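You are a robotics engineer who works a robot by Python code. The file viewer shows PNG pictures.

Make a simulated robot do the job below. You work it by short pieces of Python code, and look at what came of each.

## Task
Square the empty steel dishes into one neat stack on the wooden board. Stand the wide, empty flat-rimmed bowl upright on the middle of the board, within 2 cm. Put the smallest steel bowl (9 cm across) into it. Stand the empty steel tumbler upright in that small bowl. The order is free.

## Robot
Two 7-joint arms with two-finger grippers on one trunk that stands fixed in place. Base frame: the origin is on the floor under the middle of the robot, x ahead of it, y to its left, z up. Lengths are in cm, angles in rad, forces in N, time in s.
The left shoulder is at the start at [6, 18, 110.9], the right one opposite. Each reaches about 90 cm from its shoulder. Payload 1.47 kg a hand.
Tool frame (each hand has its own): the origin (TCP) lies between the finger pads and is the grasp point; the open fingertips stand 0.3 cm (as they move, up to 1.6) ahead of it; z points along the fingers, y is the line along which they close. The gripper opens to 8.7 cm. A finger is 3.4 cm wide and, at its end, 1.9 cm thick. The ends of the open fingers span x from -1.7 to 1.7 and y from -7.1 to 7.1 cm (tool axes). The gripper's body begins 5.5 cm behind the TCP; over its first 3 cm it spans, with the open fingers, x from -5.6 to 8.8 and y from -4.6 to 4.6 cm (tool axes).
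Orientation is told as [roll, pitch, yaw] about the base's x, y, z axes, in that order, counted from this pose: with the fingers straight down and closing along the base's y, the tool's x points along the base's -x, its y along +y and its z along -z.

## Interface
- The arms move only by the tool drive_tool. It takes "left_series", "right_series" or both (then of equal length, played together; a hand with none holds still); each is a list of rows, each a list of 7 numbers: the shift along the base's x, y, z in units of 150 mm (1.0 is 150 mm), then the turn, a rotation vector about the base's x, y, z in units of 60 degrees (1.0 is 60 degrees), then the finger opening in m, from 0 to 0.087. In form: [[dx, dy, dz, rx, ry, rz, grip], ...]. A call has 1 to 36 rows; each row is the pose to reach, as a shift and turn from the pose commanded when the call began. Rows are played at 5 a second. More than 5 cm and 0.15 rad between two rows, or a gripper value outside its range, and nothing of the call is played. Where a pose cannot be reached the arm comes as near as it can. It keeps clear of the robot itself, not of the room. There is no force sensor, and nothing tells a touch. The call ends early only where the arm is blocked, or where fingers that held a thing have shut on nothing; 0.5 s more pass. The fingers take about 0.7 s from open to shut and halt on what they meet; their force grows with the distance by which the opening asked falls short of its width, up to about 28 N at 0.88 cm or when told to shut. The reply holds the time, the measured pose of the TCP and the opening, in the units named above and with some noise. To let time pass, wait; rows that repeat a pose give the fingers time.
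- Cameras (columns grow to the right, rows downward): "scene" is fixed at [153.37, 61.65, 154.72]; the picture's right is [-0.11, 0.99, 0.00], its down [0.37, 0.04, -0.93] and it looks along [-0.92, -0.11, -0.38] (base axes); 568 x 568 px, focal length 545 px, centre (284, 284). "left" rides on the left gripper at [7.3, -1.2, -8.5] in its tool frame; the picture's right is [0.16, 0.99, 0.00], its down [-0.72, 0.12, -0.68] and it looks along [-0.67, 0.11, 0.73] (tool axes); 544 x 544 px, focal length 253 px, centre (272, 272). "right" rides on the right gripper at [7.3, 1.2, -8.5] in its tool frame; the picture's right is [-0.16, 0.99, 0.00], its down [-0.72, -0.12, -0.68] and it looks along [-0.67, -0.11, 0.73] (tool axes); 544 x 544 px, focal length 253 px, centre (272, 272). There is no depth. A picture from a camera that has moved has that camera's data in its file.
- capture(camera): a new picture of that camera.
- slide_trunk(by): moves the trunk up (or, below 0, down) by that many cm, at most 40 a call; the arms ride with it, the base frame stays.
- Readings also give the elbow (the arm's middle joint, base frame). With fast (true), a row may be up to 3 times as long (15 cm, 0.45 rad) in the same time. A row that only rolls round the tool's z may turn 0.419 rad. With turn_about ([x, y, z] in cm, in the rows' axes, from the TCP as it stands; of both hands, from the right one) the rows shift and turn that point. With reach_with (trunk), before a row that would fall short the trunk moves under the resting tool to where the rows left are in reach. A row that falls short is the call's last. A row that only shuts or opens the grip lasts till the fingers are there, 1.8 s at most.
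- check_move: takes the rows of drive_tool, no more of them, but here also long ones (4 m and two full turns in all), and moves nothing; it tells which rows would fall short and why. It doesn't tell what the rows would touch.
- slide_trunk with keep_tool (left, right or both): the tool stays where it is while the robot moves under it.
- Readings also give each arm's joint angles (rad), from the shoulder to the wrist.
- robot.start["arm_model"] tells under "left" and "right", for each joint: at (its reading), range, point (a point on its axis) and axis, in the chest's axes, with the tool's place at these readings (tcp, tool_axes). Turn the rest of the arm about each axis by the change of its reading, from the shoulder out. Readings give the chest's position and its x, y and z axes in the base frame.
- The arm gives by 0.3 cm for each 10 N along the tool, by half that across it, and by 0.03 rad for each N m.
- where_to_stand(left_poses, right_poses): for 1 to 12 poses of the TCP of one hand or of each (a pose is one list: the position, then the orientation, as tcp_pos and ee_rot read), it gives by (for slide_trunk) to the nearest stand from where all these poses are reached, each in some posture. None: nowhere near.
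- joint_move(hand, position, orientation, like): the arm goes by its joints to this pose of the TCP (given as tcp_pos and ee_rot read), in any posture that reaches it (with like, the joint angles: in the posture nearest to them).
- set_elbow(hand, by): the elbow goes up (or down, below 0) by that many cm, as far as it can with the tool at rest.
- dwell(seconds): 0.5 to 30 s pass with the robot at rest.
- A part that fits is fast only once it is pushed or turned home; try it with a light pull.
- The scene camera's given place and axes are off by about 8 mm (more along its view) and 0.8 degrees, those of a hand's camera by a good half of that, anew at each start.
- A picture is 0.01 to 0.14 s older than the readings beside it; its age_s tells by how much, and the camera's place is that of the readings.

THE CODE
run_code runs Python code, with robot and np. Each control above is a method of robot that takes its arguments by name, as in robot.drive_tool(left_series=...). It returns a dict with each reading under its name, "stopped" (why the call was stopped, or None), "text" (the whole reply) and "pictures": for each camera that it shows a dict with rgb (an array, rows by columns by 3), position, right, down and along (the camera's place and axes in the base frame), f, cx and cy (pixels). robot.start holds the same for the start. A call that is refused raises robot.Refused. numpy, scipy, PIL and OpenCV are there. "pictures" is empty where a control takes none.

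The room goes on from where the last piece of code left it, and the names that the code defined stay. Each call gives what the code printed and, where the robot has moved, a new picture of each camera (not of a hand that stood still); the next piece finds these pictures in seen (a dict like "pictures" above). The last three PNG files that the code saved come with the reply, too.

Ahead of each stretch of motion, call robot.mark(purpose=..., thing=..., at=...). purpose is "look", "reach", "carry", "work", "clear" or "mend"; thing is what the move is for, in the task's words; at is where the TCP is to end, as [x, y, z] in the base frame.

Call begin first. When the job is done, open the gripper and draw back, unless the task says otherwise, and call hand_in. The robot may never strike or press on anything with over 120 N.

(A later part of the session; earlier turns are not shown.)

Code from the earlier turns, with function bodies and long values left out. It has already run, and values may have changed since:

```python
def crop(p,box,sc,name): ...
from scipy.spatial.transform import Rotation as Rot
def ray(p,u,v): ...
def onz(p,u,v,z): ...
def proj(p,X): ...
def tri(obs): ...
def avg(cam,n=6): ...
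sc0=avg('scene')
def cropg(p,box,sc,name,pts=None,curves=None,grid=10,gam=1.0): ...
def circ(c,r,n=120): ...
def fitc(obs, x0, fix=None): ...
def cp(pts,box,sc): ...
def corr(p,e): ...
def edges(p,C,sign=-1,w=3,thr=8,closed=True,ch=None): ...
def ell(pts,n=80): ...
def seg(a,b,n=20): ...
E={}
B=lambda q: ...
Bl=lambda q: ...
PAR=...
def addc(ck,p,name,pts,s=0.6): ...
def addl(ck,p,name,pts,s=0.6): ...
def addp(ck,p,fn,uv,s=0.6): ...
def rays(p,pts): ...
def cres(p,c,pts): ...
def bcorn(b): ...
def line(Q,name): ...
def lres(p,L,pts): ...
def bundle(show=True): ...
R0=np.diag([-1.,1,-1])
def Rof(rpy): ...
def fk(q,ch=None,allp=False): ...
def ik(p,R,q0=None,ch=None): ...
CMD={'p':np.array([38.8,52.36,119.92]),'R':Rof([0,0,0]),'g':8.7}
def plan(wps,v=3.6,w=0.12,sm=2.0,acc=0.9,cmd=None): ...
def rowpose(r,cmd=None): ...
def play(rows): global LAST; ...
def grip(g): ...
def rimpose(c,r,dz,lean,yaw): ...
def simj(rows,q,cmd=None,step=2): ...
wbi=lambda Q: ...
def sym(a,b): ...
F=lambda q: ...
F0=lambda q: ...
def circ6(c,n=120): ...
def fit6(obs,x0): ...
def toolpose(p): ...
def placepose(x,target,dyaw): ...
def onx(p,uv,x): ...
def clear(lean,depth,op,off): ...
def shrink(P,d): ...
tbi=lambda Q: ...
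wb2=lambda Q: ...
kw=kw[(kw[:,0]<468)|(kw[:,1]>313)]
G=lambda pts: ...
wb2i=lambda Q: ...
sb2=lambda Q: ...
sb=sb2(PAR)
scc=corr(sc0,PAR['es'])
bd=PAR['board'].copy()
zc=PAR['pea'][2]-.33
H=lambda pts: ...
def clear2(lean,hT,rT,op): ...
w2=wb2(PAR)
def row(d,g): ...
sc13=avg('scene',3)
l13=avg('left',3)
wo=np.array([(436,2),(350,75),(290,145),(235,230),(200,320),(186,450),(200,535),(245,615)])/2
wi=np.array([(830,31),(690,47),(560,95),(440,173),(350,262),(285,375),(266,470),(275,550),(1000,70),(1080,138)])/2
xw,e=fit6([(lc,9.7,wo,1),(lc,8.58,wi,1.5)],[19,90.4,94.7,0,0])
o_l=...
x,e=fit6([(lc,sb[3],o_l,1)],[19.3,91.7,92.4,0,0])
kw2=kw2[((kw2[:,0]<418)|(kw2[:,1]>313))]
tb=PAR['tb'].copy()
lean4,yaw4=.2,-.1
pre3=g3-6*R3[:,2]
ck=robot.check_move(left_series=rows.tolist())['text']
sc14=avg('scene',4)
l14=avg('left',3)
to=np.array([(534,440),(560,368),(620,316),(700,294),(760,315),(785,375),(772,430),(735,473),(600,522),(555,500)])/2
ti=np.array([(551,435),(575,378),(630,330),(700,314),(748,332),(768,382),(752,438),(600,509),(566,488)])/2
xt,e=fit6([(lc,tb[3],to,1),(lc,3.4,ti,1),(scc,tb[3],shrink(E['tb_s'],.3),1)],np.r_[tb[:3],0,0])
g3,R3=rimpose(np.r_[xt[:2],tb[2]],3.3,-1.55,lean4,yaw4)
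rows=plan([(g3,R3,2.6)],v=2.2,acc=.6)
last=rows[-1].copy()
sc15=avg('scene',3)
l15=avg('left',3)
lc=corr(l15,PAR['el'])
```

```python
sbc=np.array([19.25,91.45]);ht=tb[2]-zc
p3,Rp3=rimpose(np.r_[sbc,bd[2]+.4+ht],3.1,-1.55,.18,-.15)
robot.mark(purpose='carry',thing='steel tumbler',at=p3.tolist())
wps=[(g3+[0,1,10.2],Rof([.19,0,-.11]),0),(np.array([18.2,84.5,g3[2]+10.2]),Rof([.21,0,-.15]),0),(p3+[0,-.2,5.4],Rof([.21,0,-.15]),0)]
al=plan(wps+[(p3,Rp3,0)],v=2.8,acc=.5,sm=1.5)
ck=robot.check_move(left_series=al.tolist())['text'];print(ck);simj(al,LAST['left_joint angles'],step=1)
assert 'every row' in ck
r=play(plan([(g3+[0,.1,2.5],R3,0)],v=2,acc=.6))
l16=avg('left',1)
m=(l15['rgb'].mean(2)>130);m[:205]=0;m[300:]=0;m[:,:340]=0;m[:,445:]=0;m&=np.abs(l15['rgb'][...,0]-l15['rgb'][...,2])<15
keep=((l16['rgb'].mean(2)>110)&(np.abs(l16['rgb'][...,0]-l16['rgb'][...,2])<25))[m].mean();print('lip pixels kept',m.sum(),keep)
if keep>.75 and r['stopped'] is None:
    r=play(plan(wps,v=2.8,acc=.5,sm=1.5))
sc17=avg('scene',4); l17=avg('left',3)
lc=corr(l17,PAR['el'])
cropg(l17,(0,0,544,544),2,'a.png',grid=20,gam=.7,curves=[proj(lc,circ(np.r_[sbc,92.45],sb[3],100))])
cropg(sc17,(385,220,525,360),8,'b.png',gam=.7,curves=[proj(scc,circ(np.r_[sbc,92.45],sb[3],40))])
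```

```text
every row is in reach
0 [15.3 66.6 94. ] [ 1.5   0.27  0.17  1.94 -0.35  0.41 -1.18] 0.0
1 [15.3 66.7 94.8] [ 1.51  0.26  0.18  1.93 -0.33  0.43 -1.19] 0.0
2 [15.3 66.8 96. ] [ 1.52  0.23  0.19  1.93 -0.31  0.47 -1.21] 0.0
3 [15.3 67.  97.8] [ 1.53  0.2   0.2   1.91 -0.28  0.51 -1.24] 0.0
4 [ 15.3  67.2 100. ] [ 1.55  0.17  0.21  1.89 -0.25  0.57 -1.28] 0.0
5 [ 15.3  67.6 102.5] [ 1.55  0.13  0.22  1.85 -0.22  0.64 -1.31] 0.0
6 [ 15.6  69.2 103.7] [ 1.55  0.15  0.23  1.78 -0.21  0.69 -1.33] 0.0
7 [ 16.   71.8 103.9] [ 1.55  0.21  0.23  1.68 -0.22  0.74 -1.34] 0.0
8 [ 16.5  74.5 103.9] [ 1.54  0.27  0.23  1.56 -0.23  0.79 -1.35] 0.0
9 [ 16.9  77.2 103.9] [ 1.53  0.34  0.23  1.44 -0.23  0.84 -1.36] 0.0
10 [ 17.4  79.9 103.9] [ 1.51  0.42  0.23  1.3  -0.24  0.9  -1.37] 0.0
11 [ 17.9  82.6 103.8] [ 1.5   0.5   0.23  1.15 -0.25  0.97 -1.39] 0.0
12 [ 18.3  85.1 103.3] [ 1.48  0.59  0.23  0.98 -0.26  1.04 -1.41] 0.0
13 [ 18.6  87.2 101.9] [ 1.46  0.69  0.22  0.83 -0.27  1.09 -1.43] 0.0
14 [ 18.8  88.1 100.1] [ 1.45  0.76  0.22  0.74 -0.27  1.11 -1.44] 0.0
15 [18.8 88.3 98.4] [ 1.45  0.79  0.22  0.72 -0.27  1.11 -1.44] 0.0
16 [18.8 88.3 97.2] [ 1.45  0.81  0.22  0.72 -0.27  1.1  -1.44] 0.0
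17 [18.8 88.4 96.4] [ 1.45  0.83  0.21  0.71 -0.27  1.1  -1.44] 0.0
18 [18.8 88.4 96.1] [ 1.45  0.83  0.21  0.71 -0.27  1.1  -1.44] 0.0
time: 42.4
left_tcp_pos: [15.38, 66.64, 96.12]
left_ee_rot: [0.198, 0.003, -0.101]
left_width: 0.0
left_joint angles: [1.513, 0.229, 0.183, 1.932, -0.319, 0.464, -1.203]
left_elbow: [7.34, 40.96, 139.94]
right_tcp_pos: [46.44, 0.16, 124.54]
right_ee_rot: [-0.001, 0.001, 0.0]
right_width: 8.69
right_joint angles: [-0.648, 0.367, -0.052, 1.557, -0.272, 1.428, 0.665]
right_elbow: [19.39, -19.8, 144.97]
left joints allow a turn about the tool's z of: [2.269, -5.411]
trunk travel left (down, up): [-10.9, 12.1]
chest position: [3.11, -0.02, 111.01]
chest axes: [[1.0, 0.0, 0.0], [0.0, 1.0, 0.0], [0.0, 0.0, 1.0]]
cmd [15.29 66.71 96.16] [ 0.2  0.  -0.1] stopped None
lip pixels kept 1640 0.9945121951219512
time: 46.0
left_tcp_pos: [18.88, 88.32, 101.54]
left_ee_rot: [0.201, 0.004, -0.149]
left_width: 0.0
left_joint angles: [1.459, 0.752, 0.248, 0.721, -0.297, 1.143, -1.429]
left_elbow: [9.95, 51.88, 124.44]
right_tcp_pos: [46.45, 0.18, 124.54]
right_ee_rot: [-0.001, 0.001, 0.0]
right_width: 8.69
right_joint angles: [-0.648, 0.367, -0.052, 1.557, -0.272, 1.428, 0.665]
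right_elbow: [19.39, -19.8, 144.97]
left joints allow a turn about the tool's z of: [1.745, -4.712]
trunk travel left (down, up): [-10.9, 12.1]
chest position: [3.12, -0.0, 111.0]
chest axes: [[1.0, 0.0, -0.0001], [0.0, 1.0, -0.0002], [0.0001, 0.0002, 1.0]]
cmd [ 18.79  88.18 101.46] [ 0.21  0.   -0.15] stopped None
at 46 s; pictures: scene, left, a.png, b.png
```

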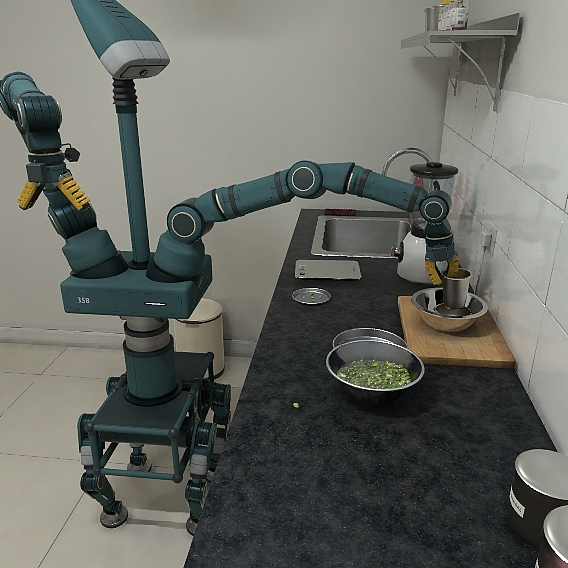

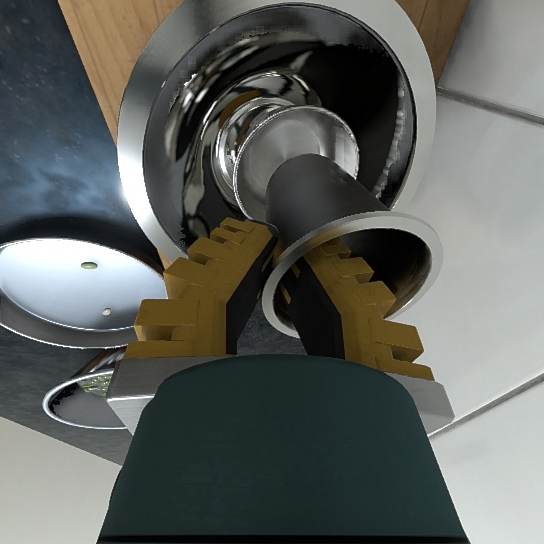

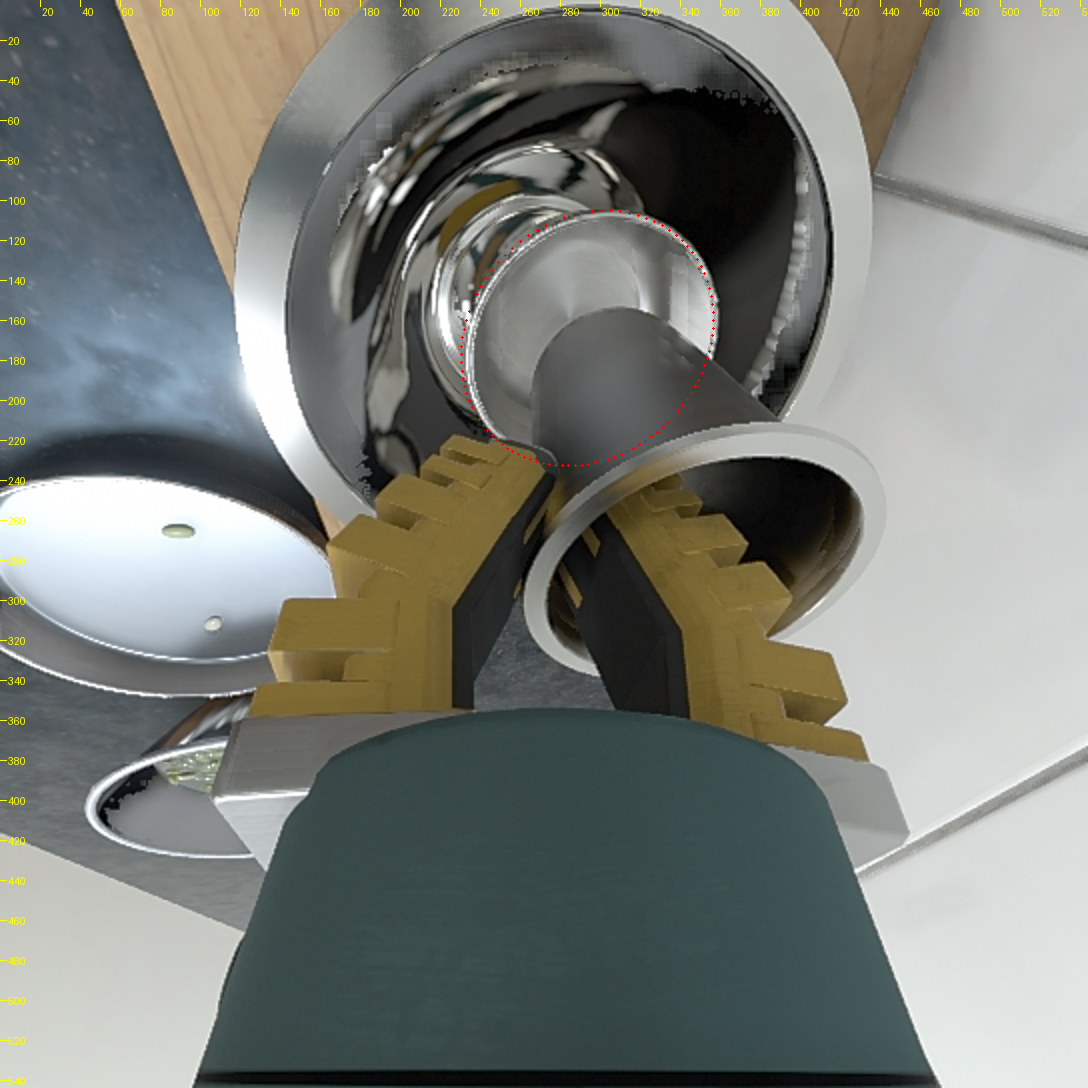

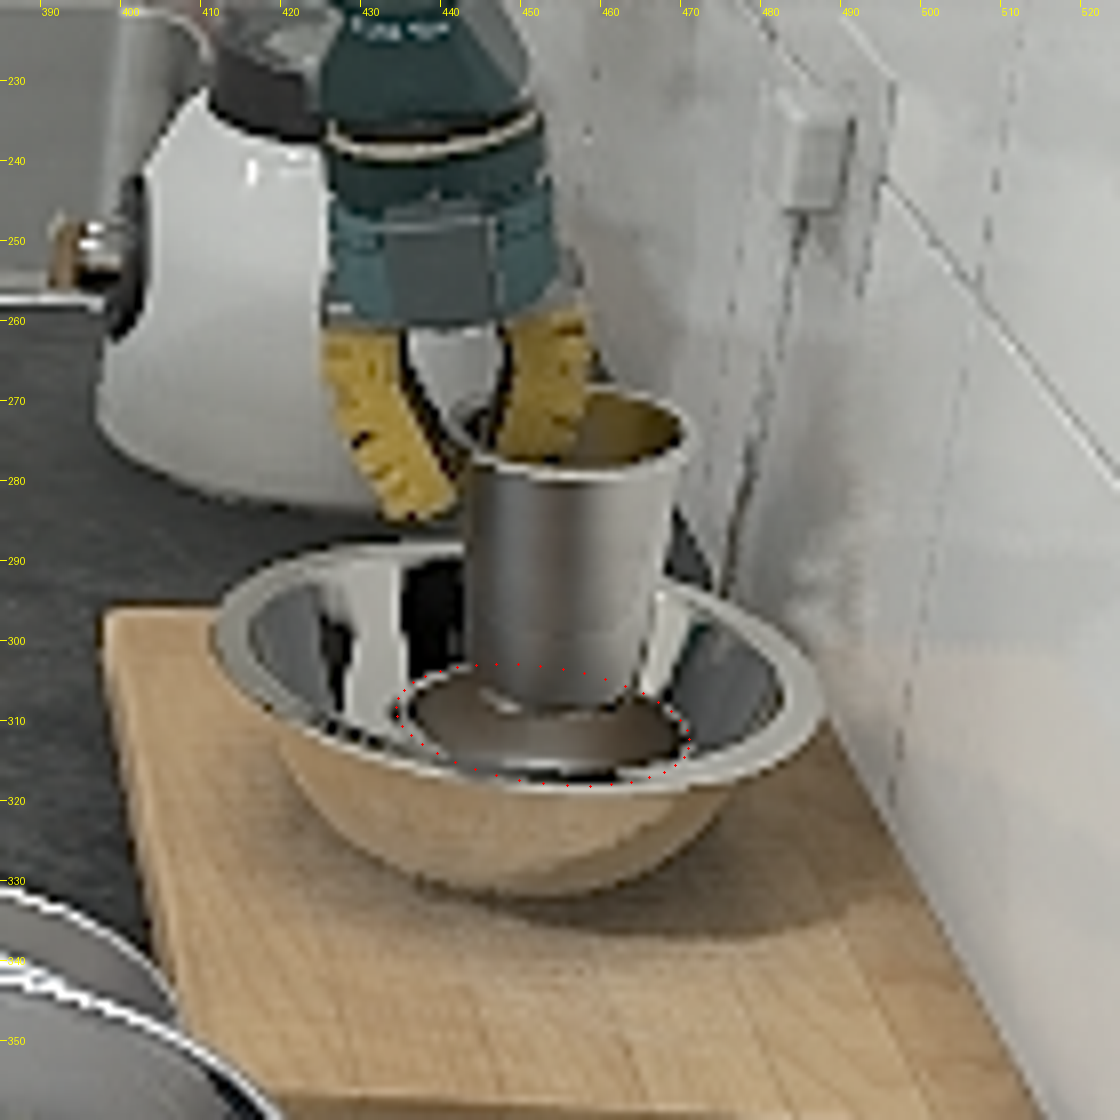

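```python
wo=np.array([(368,5),(290,100),(245,205),(233,300),(250,410),(290,495),(792,3),(845,80),(872,200),(858,310)])/2
wi=np.array([(570,4),(470,28),(385,100),(310,210),(285,320),(305,430),(350,497),(700,30),(790,115),(834,235),(818,345)])/2
xw,e=fit6([(lc,9.7,wo,1),(lc,8.55,wi,1.5)],[19,90.4,94.7,0,0]);print('wide',xw,e)
so=np.array([(466,360),(487,280),(540,229),(610,210),(680,236),(718,310),(712,350),(480,418)])/2
xs,e=fit6([(lc,sb[3],so,1)],[19.3,91.5,92.4,0,0]);print('small',xs,e,fitc([(lc,so)],[19.3,91.5,92.4,4.67],{3:sb[3]}),onz(lc,283.5,157.5,bd[2]+.4))
to=np.array([(524,605),(550,530),(650,462),(760,431),(840,448),(886,510),(860,575),(800,630),(590,674),(545,655)])/2
ti=np.array([(546,605),(575,540),(660,478),(760,455),(825,467),(863,515),(840,578),(790,622),(585,660),(558,642)])/2
ts=cp([(444,422),(690,402),(704,440),(660,473),(575,479),(500,466)],(385,220),8)
xt,e=fit6([(lc,tb[3],to,1.5),(lc,3.4,ti,1.5),(scc,tb[3],ts,1)],[19.3,91.4,103.1,0,0]);print('tumbler top',xt,e)
bo=np.array([(533,385),(548,345),(580,318),(620,307),(655,316)])/2
print('foot',fitc([(lc,bo)],[19.3,91.6,94.3,2.7],{2:xt[2]-ht+.2,3:2.7}))
l14c=corr(l14,PAR['el']);print('foot on counter',fitc([(l14c,np.array([(527,330),(533,292),(555,262),(590,249),(625,256)])/2)],[15.6,69.9,86.4,2.7],{2:zc+.2,3:2.7}))
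print(toolpose(l17)[0],ht)
n=np.array([xt[3],xt[4],1.])
cropg(sc17,(425,255,490,325),14,'b.png',gam=.7,curves=[proj(scc,circ6(np.r_[xt[:3]-n*h,r,xt[3:]],40)) for r,h in [(tb[3],0),(2.7,ht-.2)]])
```

```text
wide [18.96970209 90.43814388 95.18503837 -0.03792299  0.05930749] 1.0862262324072471
small [19.24458288 91.55715262 92.49058088 -0.0348953  -0.00624779] 0.5027708304724755 (array([19.21, 91.54, 92.5 ,  4.67]), 0.55) [19.05950471 91.46774771 88.59441637]
tumbler top [ 19.44075145  91.07590437 103.15161657   0.00542012  -0.05872432] 0.922001759062238
foot (array([19.4 , 91.59, 94.33,  2.7 ]), 0.42)
foot on counter (array([15.63, 69.95, 86.39,  2.7 ]), 0.28)
[ 18.84913115  88.22079331 101.38936837] 9.020277586018182
at 46 s; pictures: b.png
```

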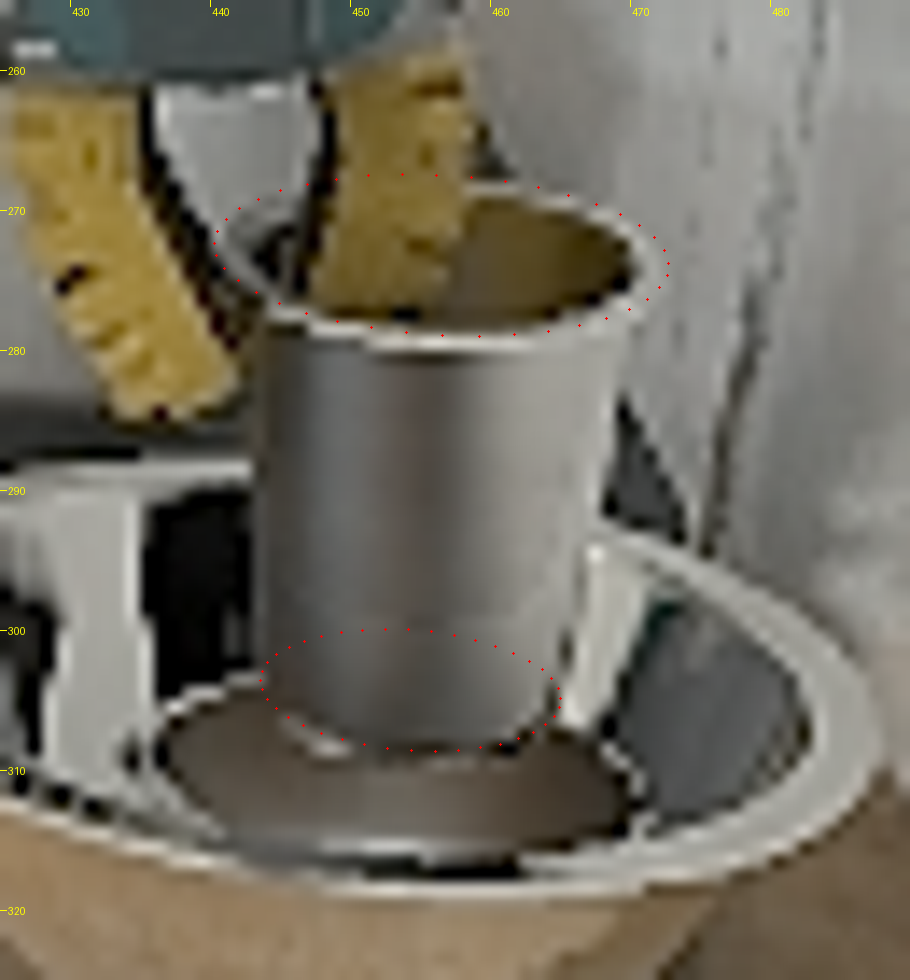

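```python
zt=88.65+ht
xt2=xt.copy();xt2[3]=0;xt2[4]=-.05
pa,Ra=placepose(xt2,[19.17,91.25,zt+.35],0)
pb,_=placepose(xt2,[18.97,90.2,zt+.22],0)
print(pa,pb,Rot.from_matrix(Ra@R0).as_euler('xyz'))
rows=plan([(pa,Ra,0),(pb,Ra,0)],v=1.4,acc=.22,sm=.2)
ck=robot.check_move(left_series=rows.tolist())['text'];print(ck,len(rows))
assert 'every row' in ck
robot.mark(purpose='carry',thing='steel tumbler',at=pb.tolist())
r=play(rows)
sc18=avg('scene',4); l18=avg('left',3)
lc=corr(l18,PAR['el'])
cropg(l18,(0,0,544,544),2,'a.png',grid=20,gam=.7,curves=[proj(lc,circ([19.21,91.54,92.5],sb[3],100))])
cropg(sc18,(385,220,525,360),8,'b.png',gam=.7,curves=[proj(scc,circ([19.21,91.54,92.5],sb[3],40)),kw2])
```

```text
[18.51599034 88.27830351 96.47977231] [18.31599034 87.22830351 96.34977231] [ 0.16062221 -0.00745955 -0.14981579]
every row is in reach 11
time: 48.5
left_tcp_pos: [18.19, 87.24, 96.42]
left_ee_rot: [0.159, -0.01, -0.148]
left_width: 0.0
left_joint angles: [1.48, 0.792, 0.246, 0.789, -0.283, 1.08, -1.433]
left_elbow: [9.61, 52.5, 122.82]
right_tcp_pos: [46.44, 0.14, 124.53]
right_ee_rot: [-0.001, 0.001, 0.0]
right_width: 8.69
right_joint angles: [-0.648, 0.367, -0.052, 1.557, -0.272, 1.428, 0.665]
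right_elbow: [19.39, -19.8, 144.97]
left joints allow a turn about the tool's z of: [1.745, -4.712]
trunk travel left (down, up): [-10.9, 12.1]
chest position: [3.11, -0.03, 111.0]
chest axes: [[1.0, 0.0, 0.0], [0.0, 1.0, 0.0001], [0.0, -0.0001, 1.0]]
cmd [18.32 87.23 96.35] [ 0.161 -0.007 -0.15 ] stopped None
at 49 s; pictures: scene, left, a.png, b.png
```

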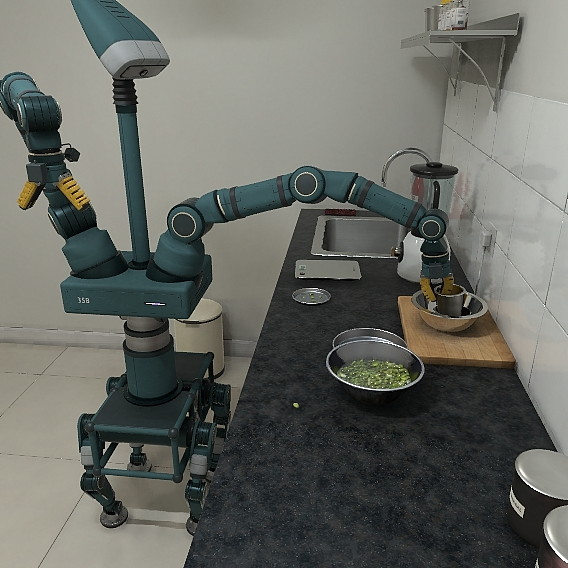

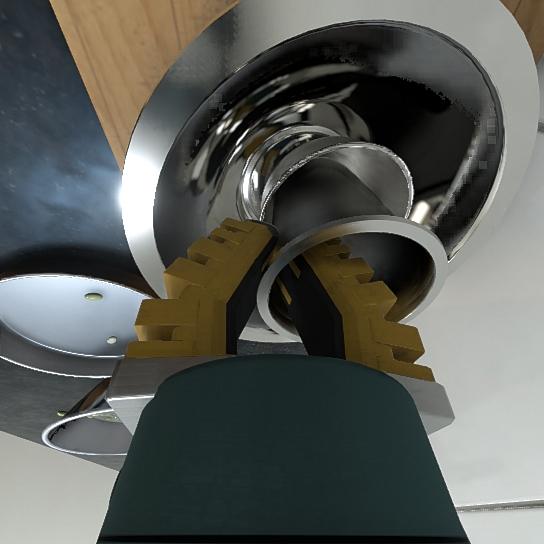

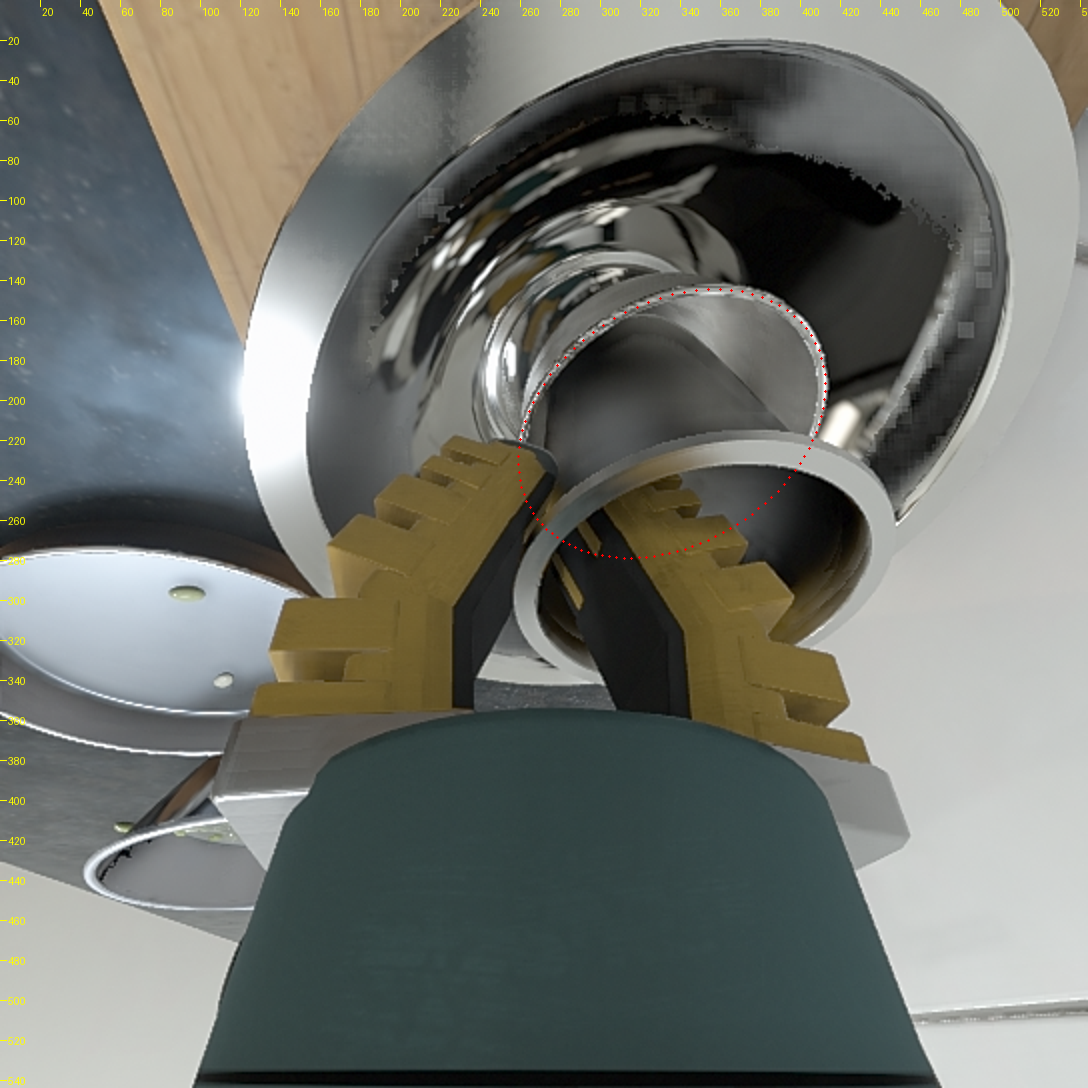

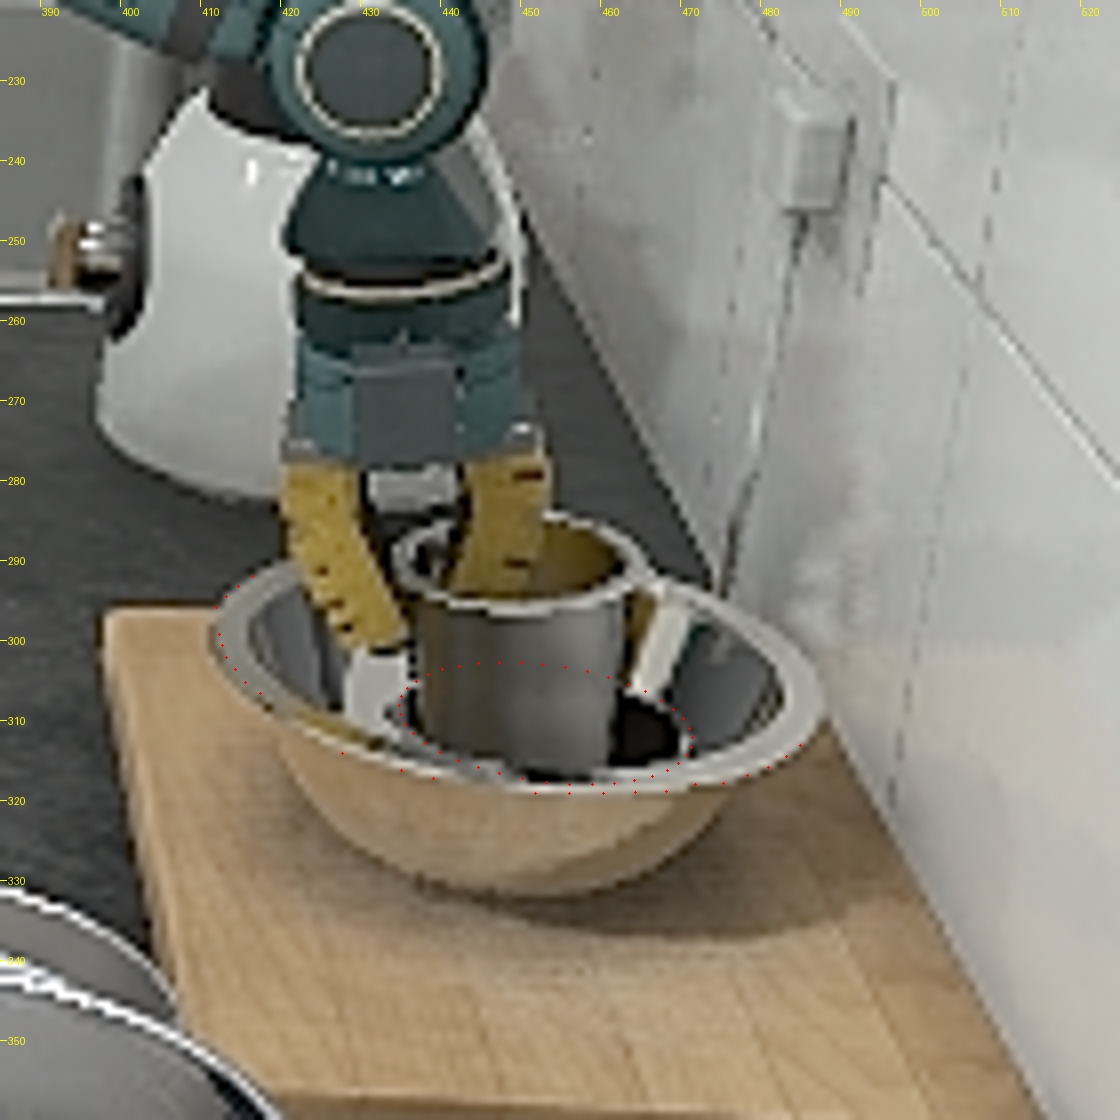

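```python
to=np.array([(514,605),(540,538),(640,468),(760,439),(850,460),(897,530),(872,595),(820,642),(590,682),(535,655)])/2
ti=np.array([(537,610),(565,548),(650,488),(760,464),(835,481),(873,535),(848,598),(795,643),(585,667),(552,648)])/2
ts=cp([(390,555),(560,512),(620,533),(648,568),(610,603),(530,612),(440,597)],(385,220),8)
xt,e=fit6([(lc,tb[3],to,1.5),(lc,3.4,ti,1.5),(scc,tb[3],ts,1)],[19,90,98,0,-.1]);print('tumbler top',xt,e)
n=np.array([xt[3],xt[4],1.]);n/=np.linalg.norm(n);print('foot',xt[:3]-n*ht)
so=np.array([(520,435),(545,370),(620,312),(715,284),(790,305),(829,380),(820,428)])/2
print('small',fit6([(lc,sb[3],so,1)],[19.3,91.5,92.4,0,0]),fitc([(lc,so)],[19.3,91.5,92.4,4.67],{3:sb[3]}))
tp,tR=toolpose(l18);print(tp,tR.T@(xt[:3]-tp),tR.T@n)
pc,Rc=placepose(xt,[19.15,91.35,zt],0);print(pc,Rot.from_matrix(Rc@R0).as_euler('xyz'))
pc2,Rc2=pb+[.2,1.15,-.22],Ra;print(pc2)
cropg(l18,(220,110,470,350),4.5,'a.png',grid=20,gam=.6,curves=[proj(lc,circ6(np.r_[xt[:3]-n*h,r,xt[3:]],80)) for r,h in [(tb[3],0),(2.7,ht-.2)]])
```

```text
tumbler top [18.76855718 90.08645566 98.3434956  -0.01147902 -0.08499892] 0.9939019506865153
foot [18.87172234 90.8503648  89.35621528]
small (array([19.08747843, 91.58783983, 92.2515584 ,  0.05542738, -0.04687135]), np.float64(0.6571251963393198)) (array([19.03, 91.46, 92.66,  4.67]), 0.83)
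[18.23850116 87.31934149 96.35669746] [-0.13816506  3.09428599 -1.51378721] [-0.01103581  0.07369161 -0.99722001]
[18.67607154 88.33367109 95.93075618] [ 0.07517254 -0.00876199 -0.14912232]
[18.51599034 88.37830351 96.12977231]
at 49 s; pictures: a.png
```

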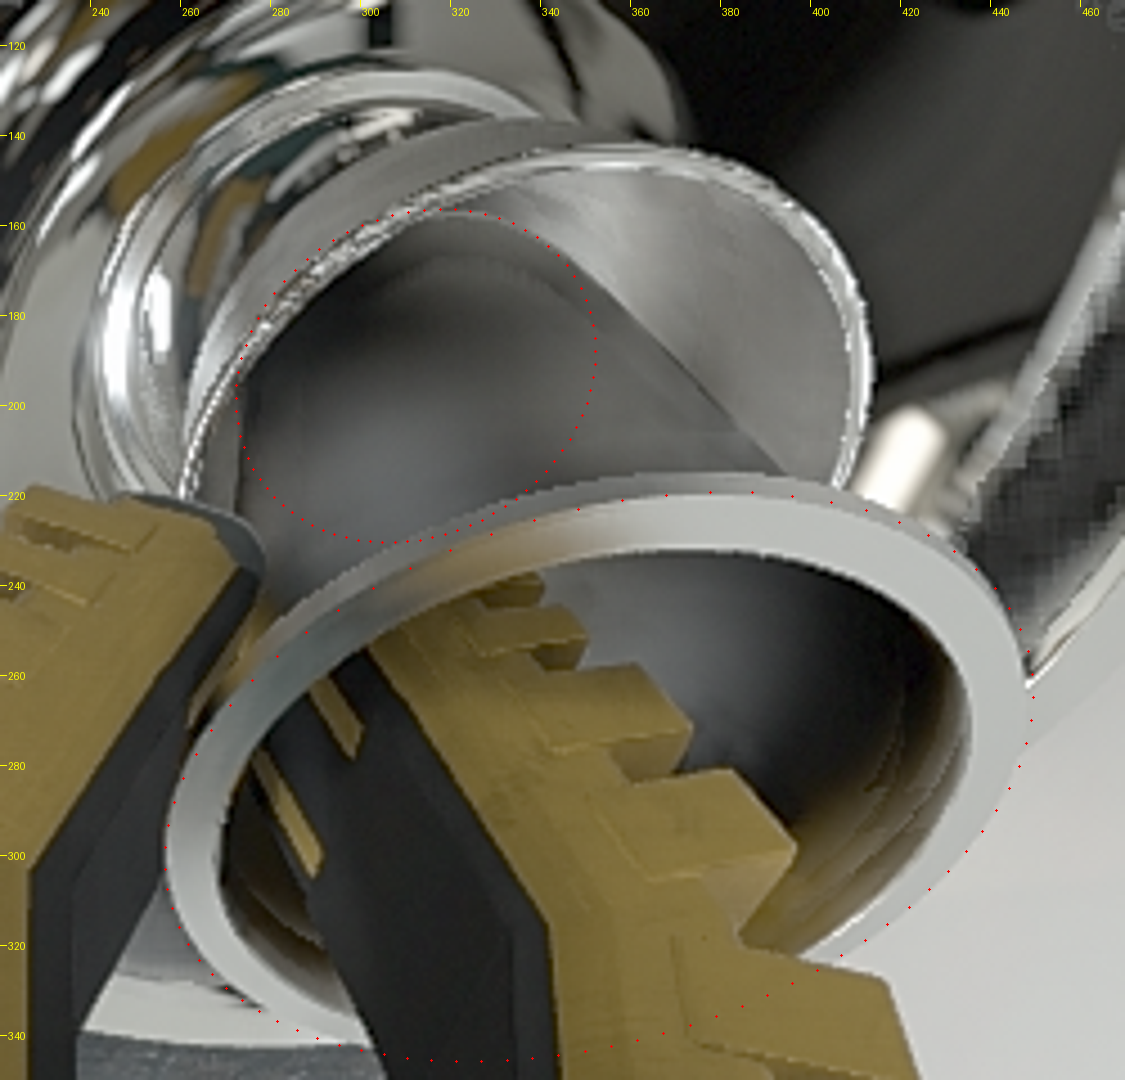

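```python
pc=pb+[.32,1.15,-.25];Rc=Rof([.15,-.003,-.15])
rows=plan([(pc,Rc,0)],v=.6,acc=.25)
ck=robot.check_move(left_series=rows.tolist())['text'];print(ck,len(rows))
assert 'every row' in ck
robot.mark(purpose='mend',thing='steel tumbler',at=pc.tolist())
r=play(rows)
sc19=avg('scene',4); l19=avg('left',3)
lc=corr(l19,PAR['el'])
cropg(l19,(220,110,470,350),4.5,'a.png',grid=20,gam=.6,curves=[proj(lc,circ([19.15,91.5,92.55],sb[3],100)),proj(lc,circ([19.15,91.4,89.0],2.7,60)),proj(lc,circ([19.15,91.4,97.8],tb[3],100))])
cropg(sc19,(385,220,525,360),8,'b.png',gam=.7,curves=[proj(scc,circ([19.21,91.54,92.5],sb[3],40)),kw2])
```

```text
every row is in reach 5
time: 49.8
left_tcp_pos: [18.69, 88.3, 96.35]
left_ee_rot: [0.147, -0.004, -0.149]
left_width: 0.0
left_joint angles: [1.456, 0.866, 0.241, 0.634, -0.288, 1.169, -1.449]
left_elbow: [10.18, 52.97, 120.38]
right_tcp_pos: [46.45, 0.14, 124.53]
right_ee_rot: [-0.001, 0.001, 0.0]
right_width: 8.69
right_joint angles: [-0.648, 0.367, -0.052, 1.557, -0.272, 1.426, 0.665]
right_elbow: [19.39, -19.8, 144.97]
left joints allow a turn about the tool's z of: [1.571, -4.712]
trunk travel left (down, up): [-10.9, 12.1]
chest position: [3.12, -0.03, 111.0]
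chest axes: [[1.0, 0.0, -0.0001], [0.0, 1.0, 0.0001], [0.0001, -0.0001, 1.0]]
cmd [18.64 88.38 96.1 ] [ 0.15  -0.003 -0.15 ] stopped None
at 50 s; pictures: scene, left, a.png, b.png
```

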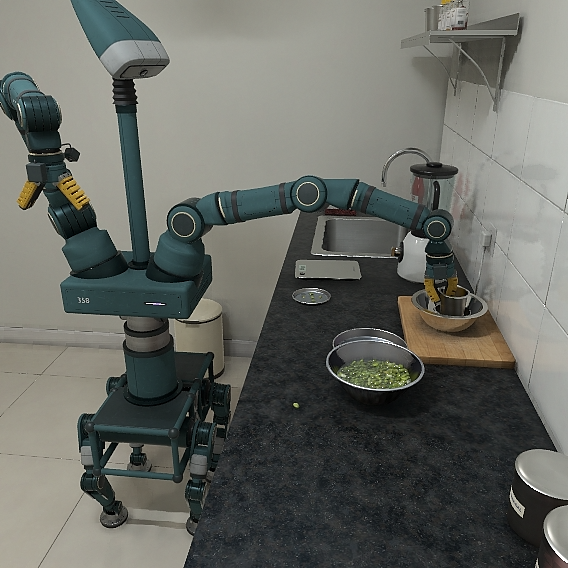

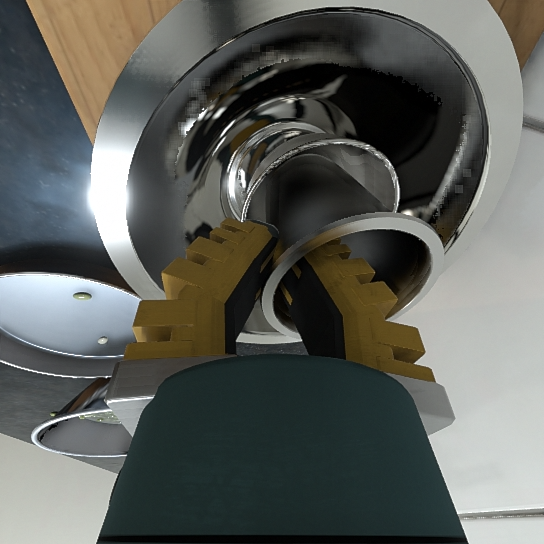

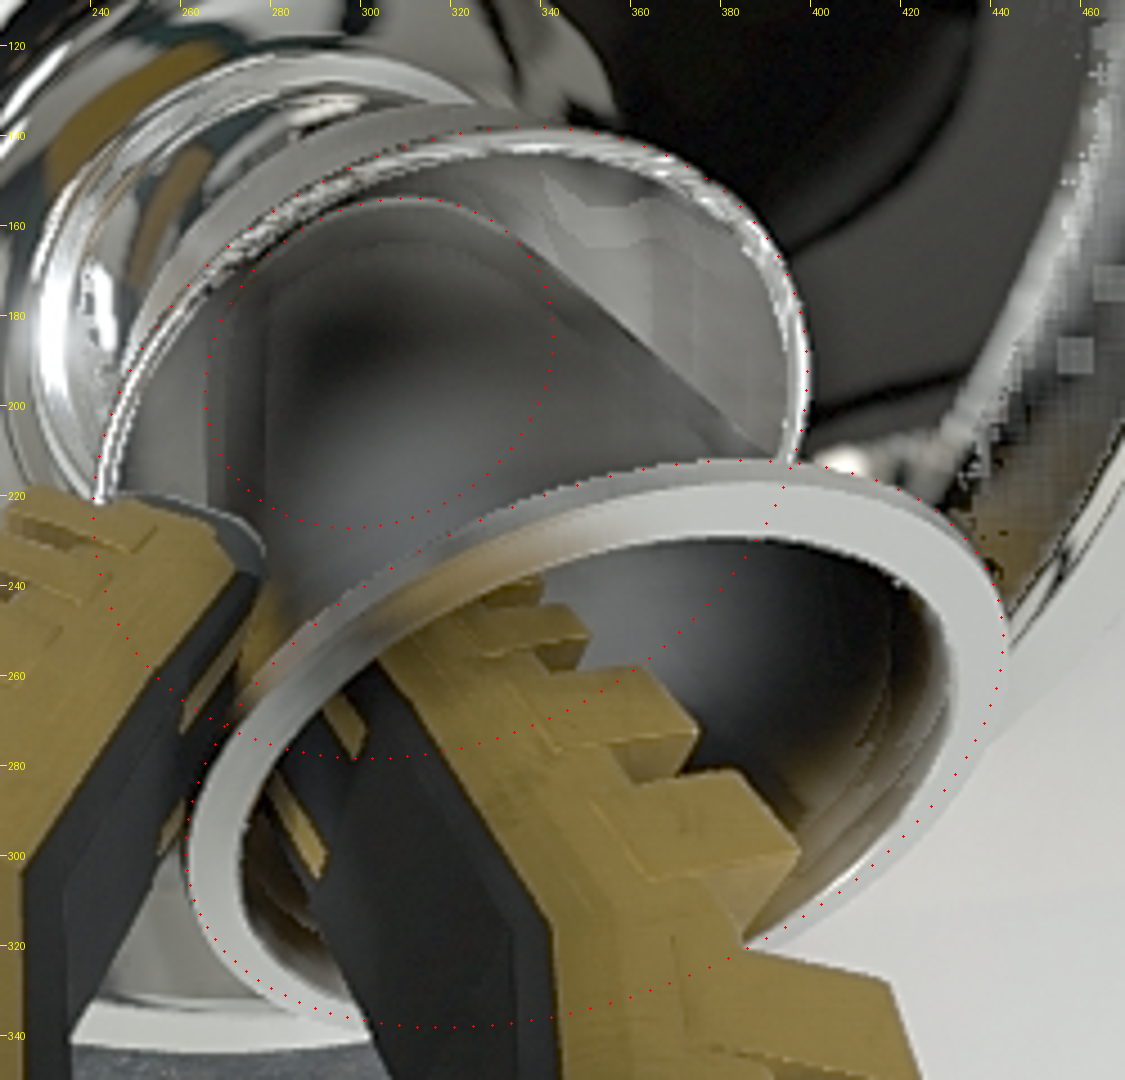

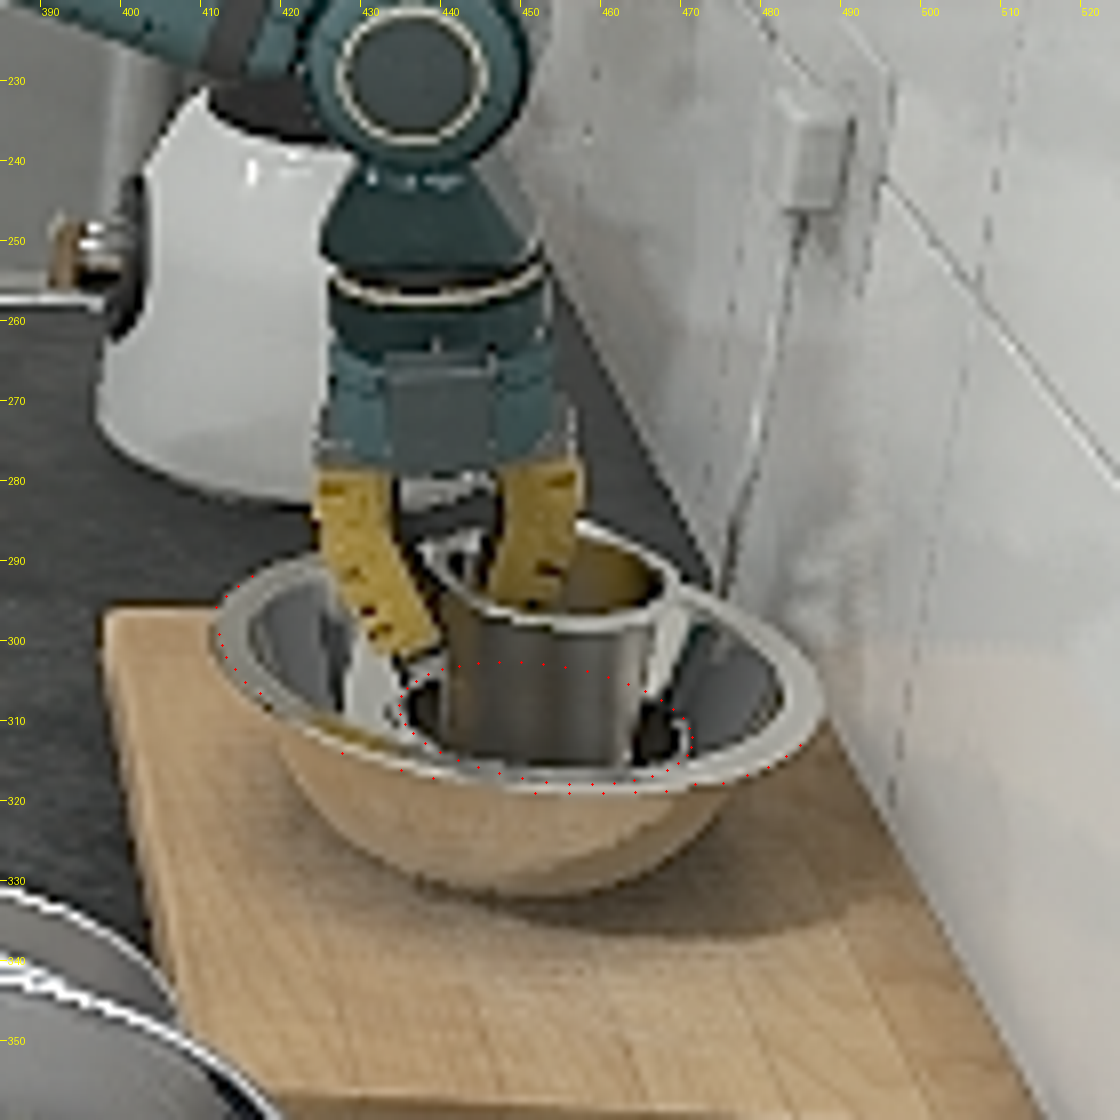

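```python
end=np.array([17.,73,108.])
c0=dict(CMD);c0['g']=2.7
rows=plan([(CMD['p']-6*CMD['R'][:,2],Rof([.2,0,-.15]),2.7),(end,Rof([.2,0,-.15]),8.7)],cmd=c0,v=3,acc=.5,sm=1.2)
ck=robot.check_move(left_series=rows.tolist())['text'];print(ck,len(rows))
assert 'every row' in ck
robot.mark(purpose='clear',thing='steel tumbler',at=end.tolist())
grip(2.7)
r=play(rows)
sc20=avg('scene',5); l20=avg('left',3)
lc=corr(l20,PAR['el'])
k=bcorn(bd);bl=np.concatenate([seg(k[i],k[(i+1)%4],60) for i in range(4)])
cs=[circ([19,90.45,94.6],9.7),circ([19.15,91.5,92.55],sb[3],60),circ([19.15,91.4,97.9],tb[3],60)]
cropg(l20,(200,0,544,344),3.2,'a.png',grid=20,gam=.7,curves=[proj(lc,c) for c in cs]+[proj(lc,bl[bl[:,0]>5])])
cropg(sc20,(385,250,525,375),8,'b.png',gam=.7,curves=[proj(scc,c[::2]) for c in cs]+[proj(scc,bl)])
d=dict(sc20);d['rgb']=np.abs(sc20['rgb']-sc0['rgb'])*3
cropg(d,(240,150,540,430),3.5,'c.png',grid=20)
kw3=edges(sc20,proj(scc,circ([19,90.45,w2[2]],w2[3],60)),-1,2,6);kw3=kw3[((kw3[:,0]<432)|(kw3[:,1]>313))]
f_,e=fitc([(scc,kw3)],w2,{2:w2[2],3:w2[3]});print('wide bowl',f_,'board middle',bd[:2],'off',np.linalg.norm(f_[:2]-bd[:2]))
```

```text
every row is in reach 14
time: 50.7
left_tcp_pos: [18.67, 88.29, 96.03]
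left_ee_rot: [0.149, -0.004, -0.149]
left_width: 2.88
left_joint angles: [1.454, 0.869, 0.239, 0.635, -0.288, 1.166, -1.447]
left_elbow: [10.33, 53.28, 120.2]
right_tcp_pos: [46.43, 0.13, 124.55]
right_ee_rot: [-0.001, 0.001, 0.0]
right_width: 8.69
right_joint angles: [-0.648, 0.367, -0.052, 1.557, -0.272, 1.428, 0.665]
right_elbow: [19.39, -19.8, 144.97]
left joints allow a turn about the tool's z of: [1.571, -4.712]
trunk travel left (down, up): [-10.9, 12.1]
chest position: [3.1, -0.04, 111.0]
chest axes: [[1.0, 0.0, 0.0001], [0.0, 1.0, 0.0002], [-0.0001, -0.0002, 1.0]]
cmd [18.64 88.38 96.1 ] [ 0.15  -0.003 -0.15 ] stopped None
time: 53.8
left_tcp_pos: [17.1, 72.97, 108.05]
left_ee_rot: [0.204, 0.0, -0.147]
left_width: 8.64
left_joint angles: [1.534, 0.183, 0.241, 1.581, -0.201, 0.848, -1.372]
left_elbow: [7.5, 39.72, 140.53]
right_tcp_pos: [46.44, 0.13, 124.54]
right_ee_rot: [-0.001, 0.001, 0.0]
right_width: 8.69
right_joint angles: [-0.648, 0.367, -0.052, 1.557, -0.272, 1.428, 0.665]
right_elbow: [19.39, -19.8, 144.97]
left joints allow a turn about the tool's z of: [1.745, -4.538]
trunk travel left (down, up): [-10.9, 12.1]
chest position: [3.11, -0.04, 111.0]
chest axes: [[1.0, 0.0, 0.0], [0.0, 1.0, 0.0002], [0.0, -0.0002, 1.0]]
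cmd [ 17.  73. 108.] [ 0.2   0.   -0.15] stopped None
wide bowl [19.06 90.33 94.57  9.72] board middle [19.25693642 91.27890416] off 0.9691248970134597
at 54 s; pictures: scene, left, a.png, b.png, c.png
```

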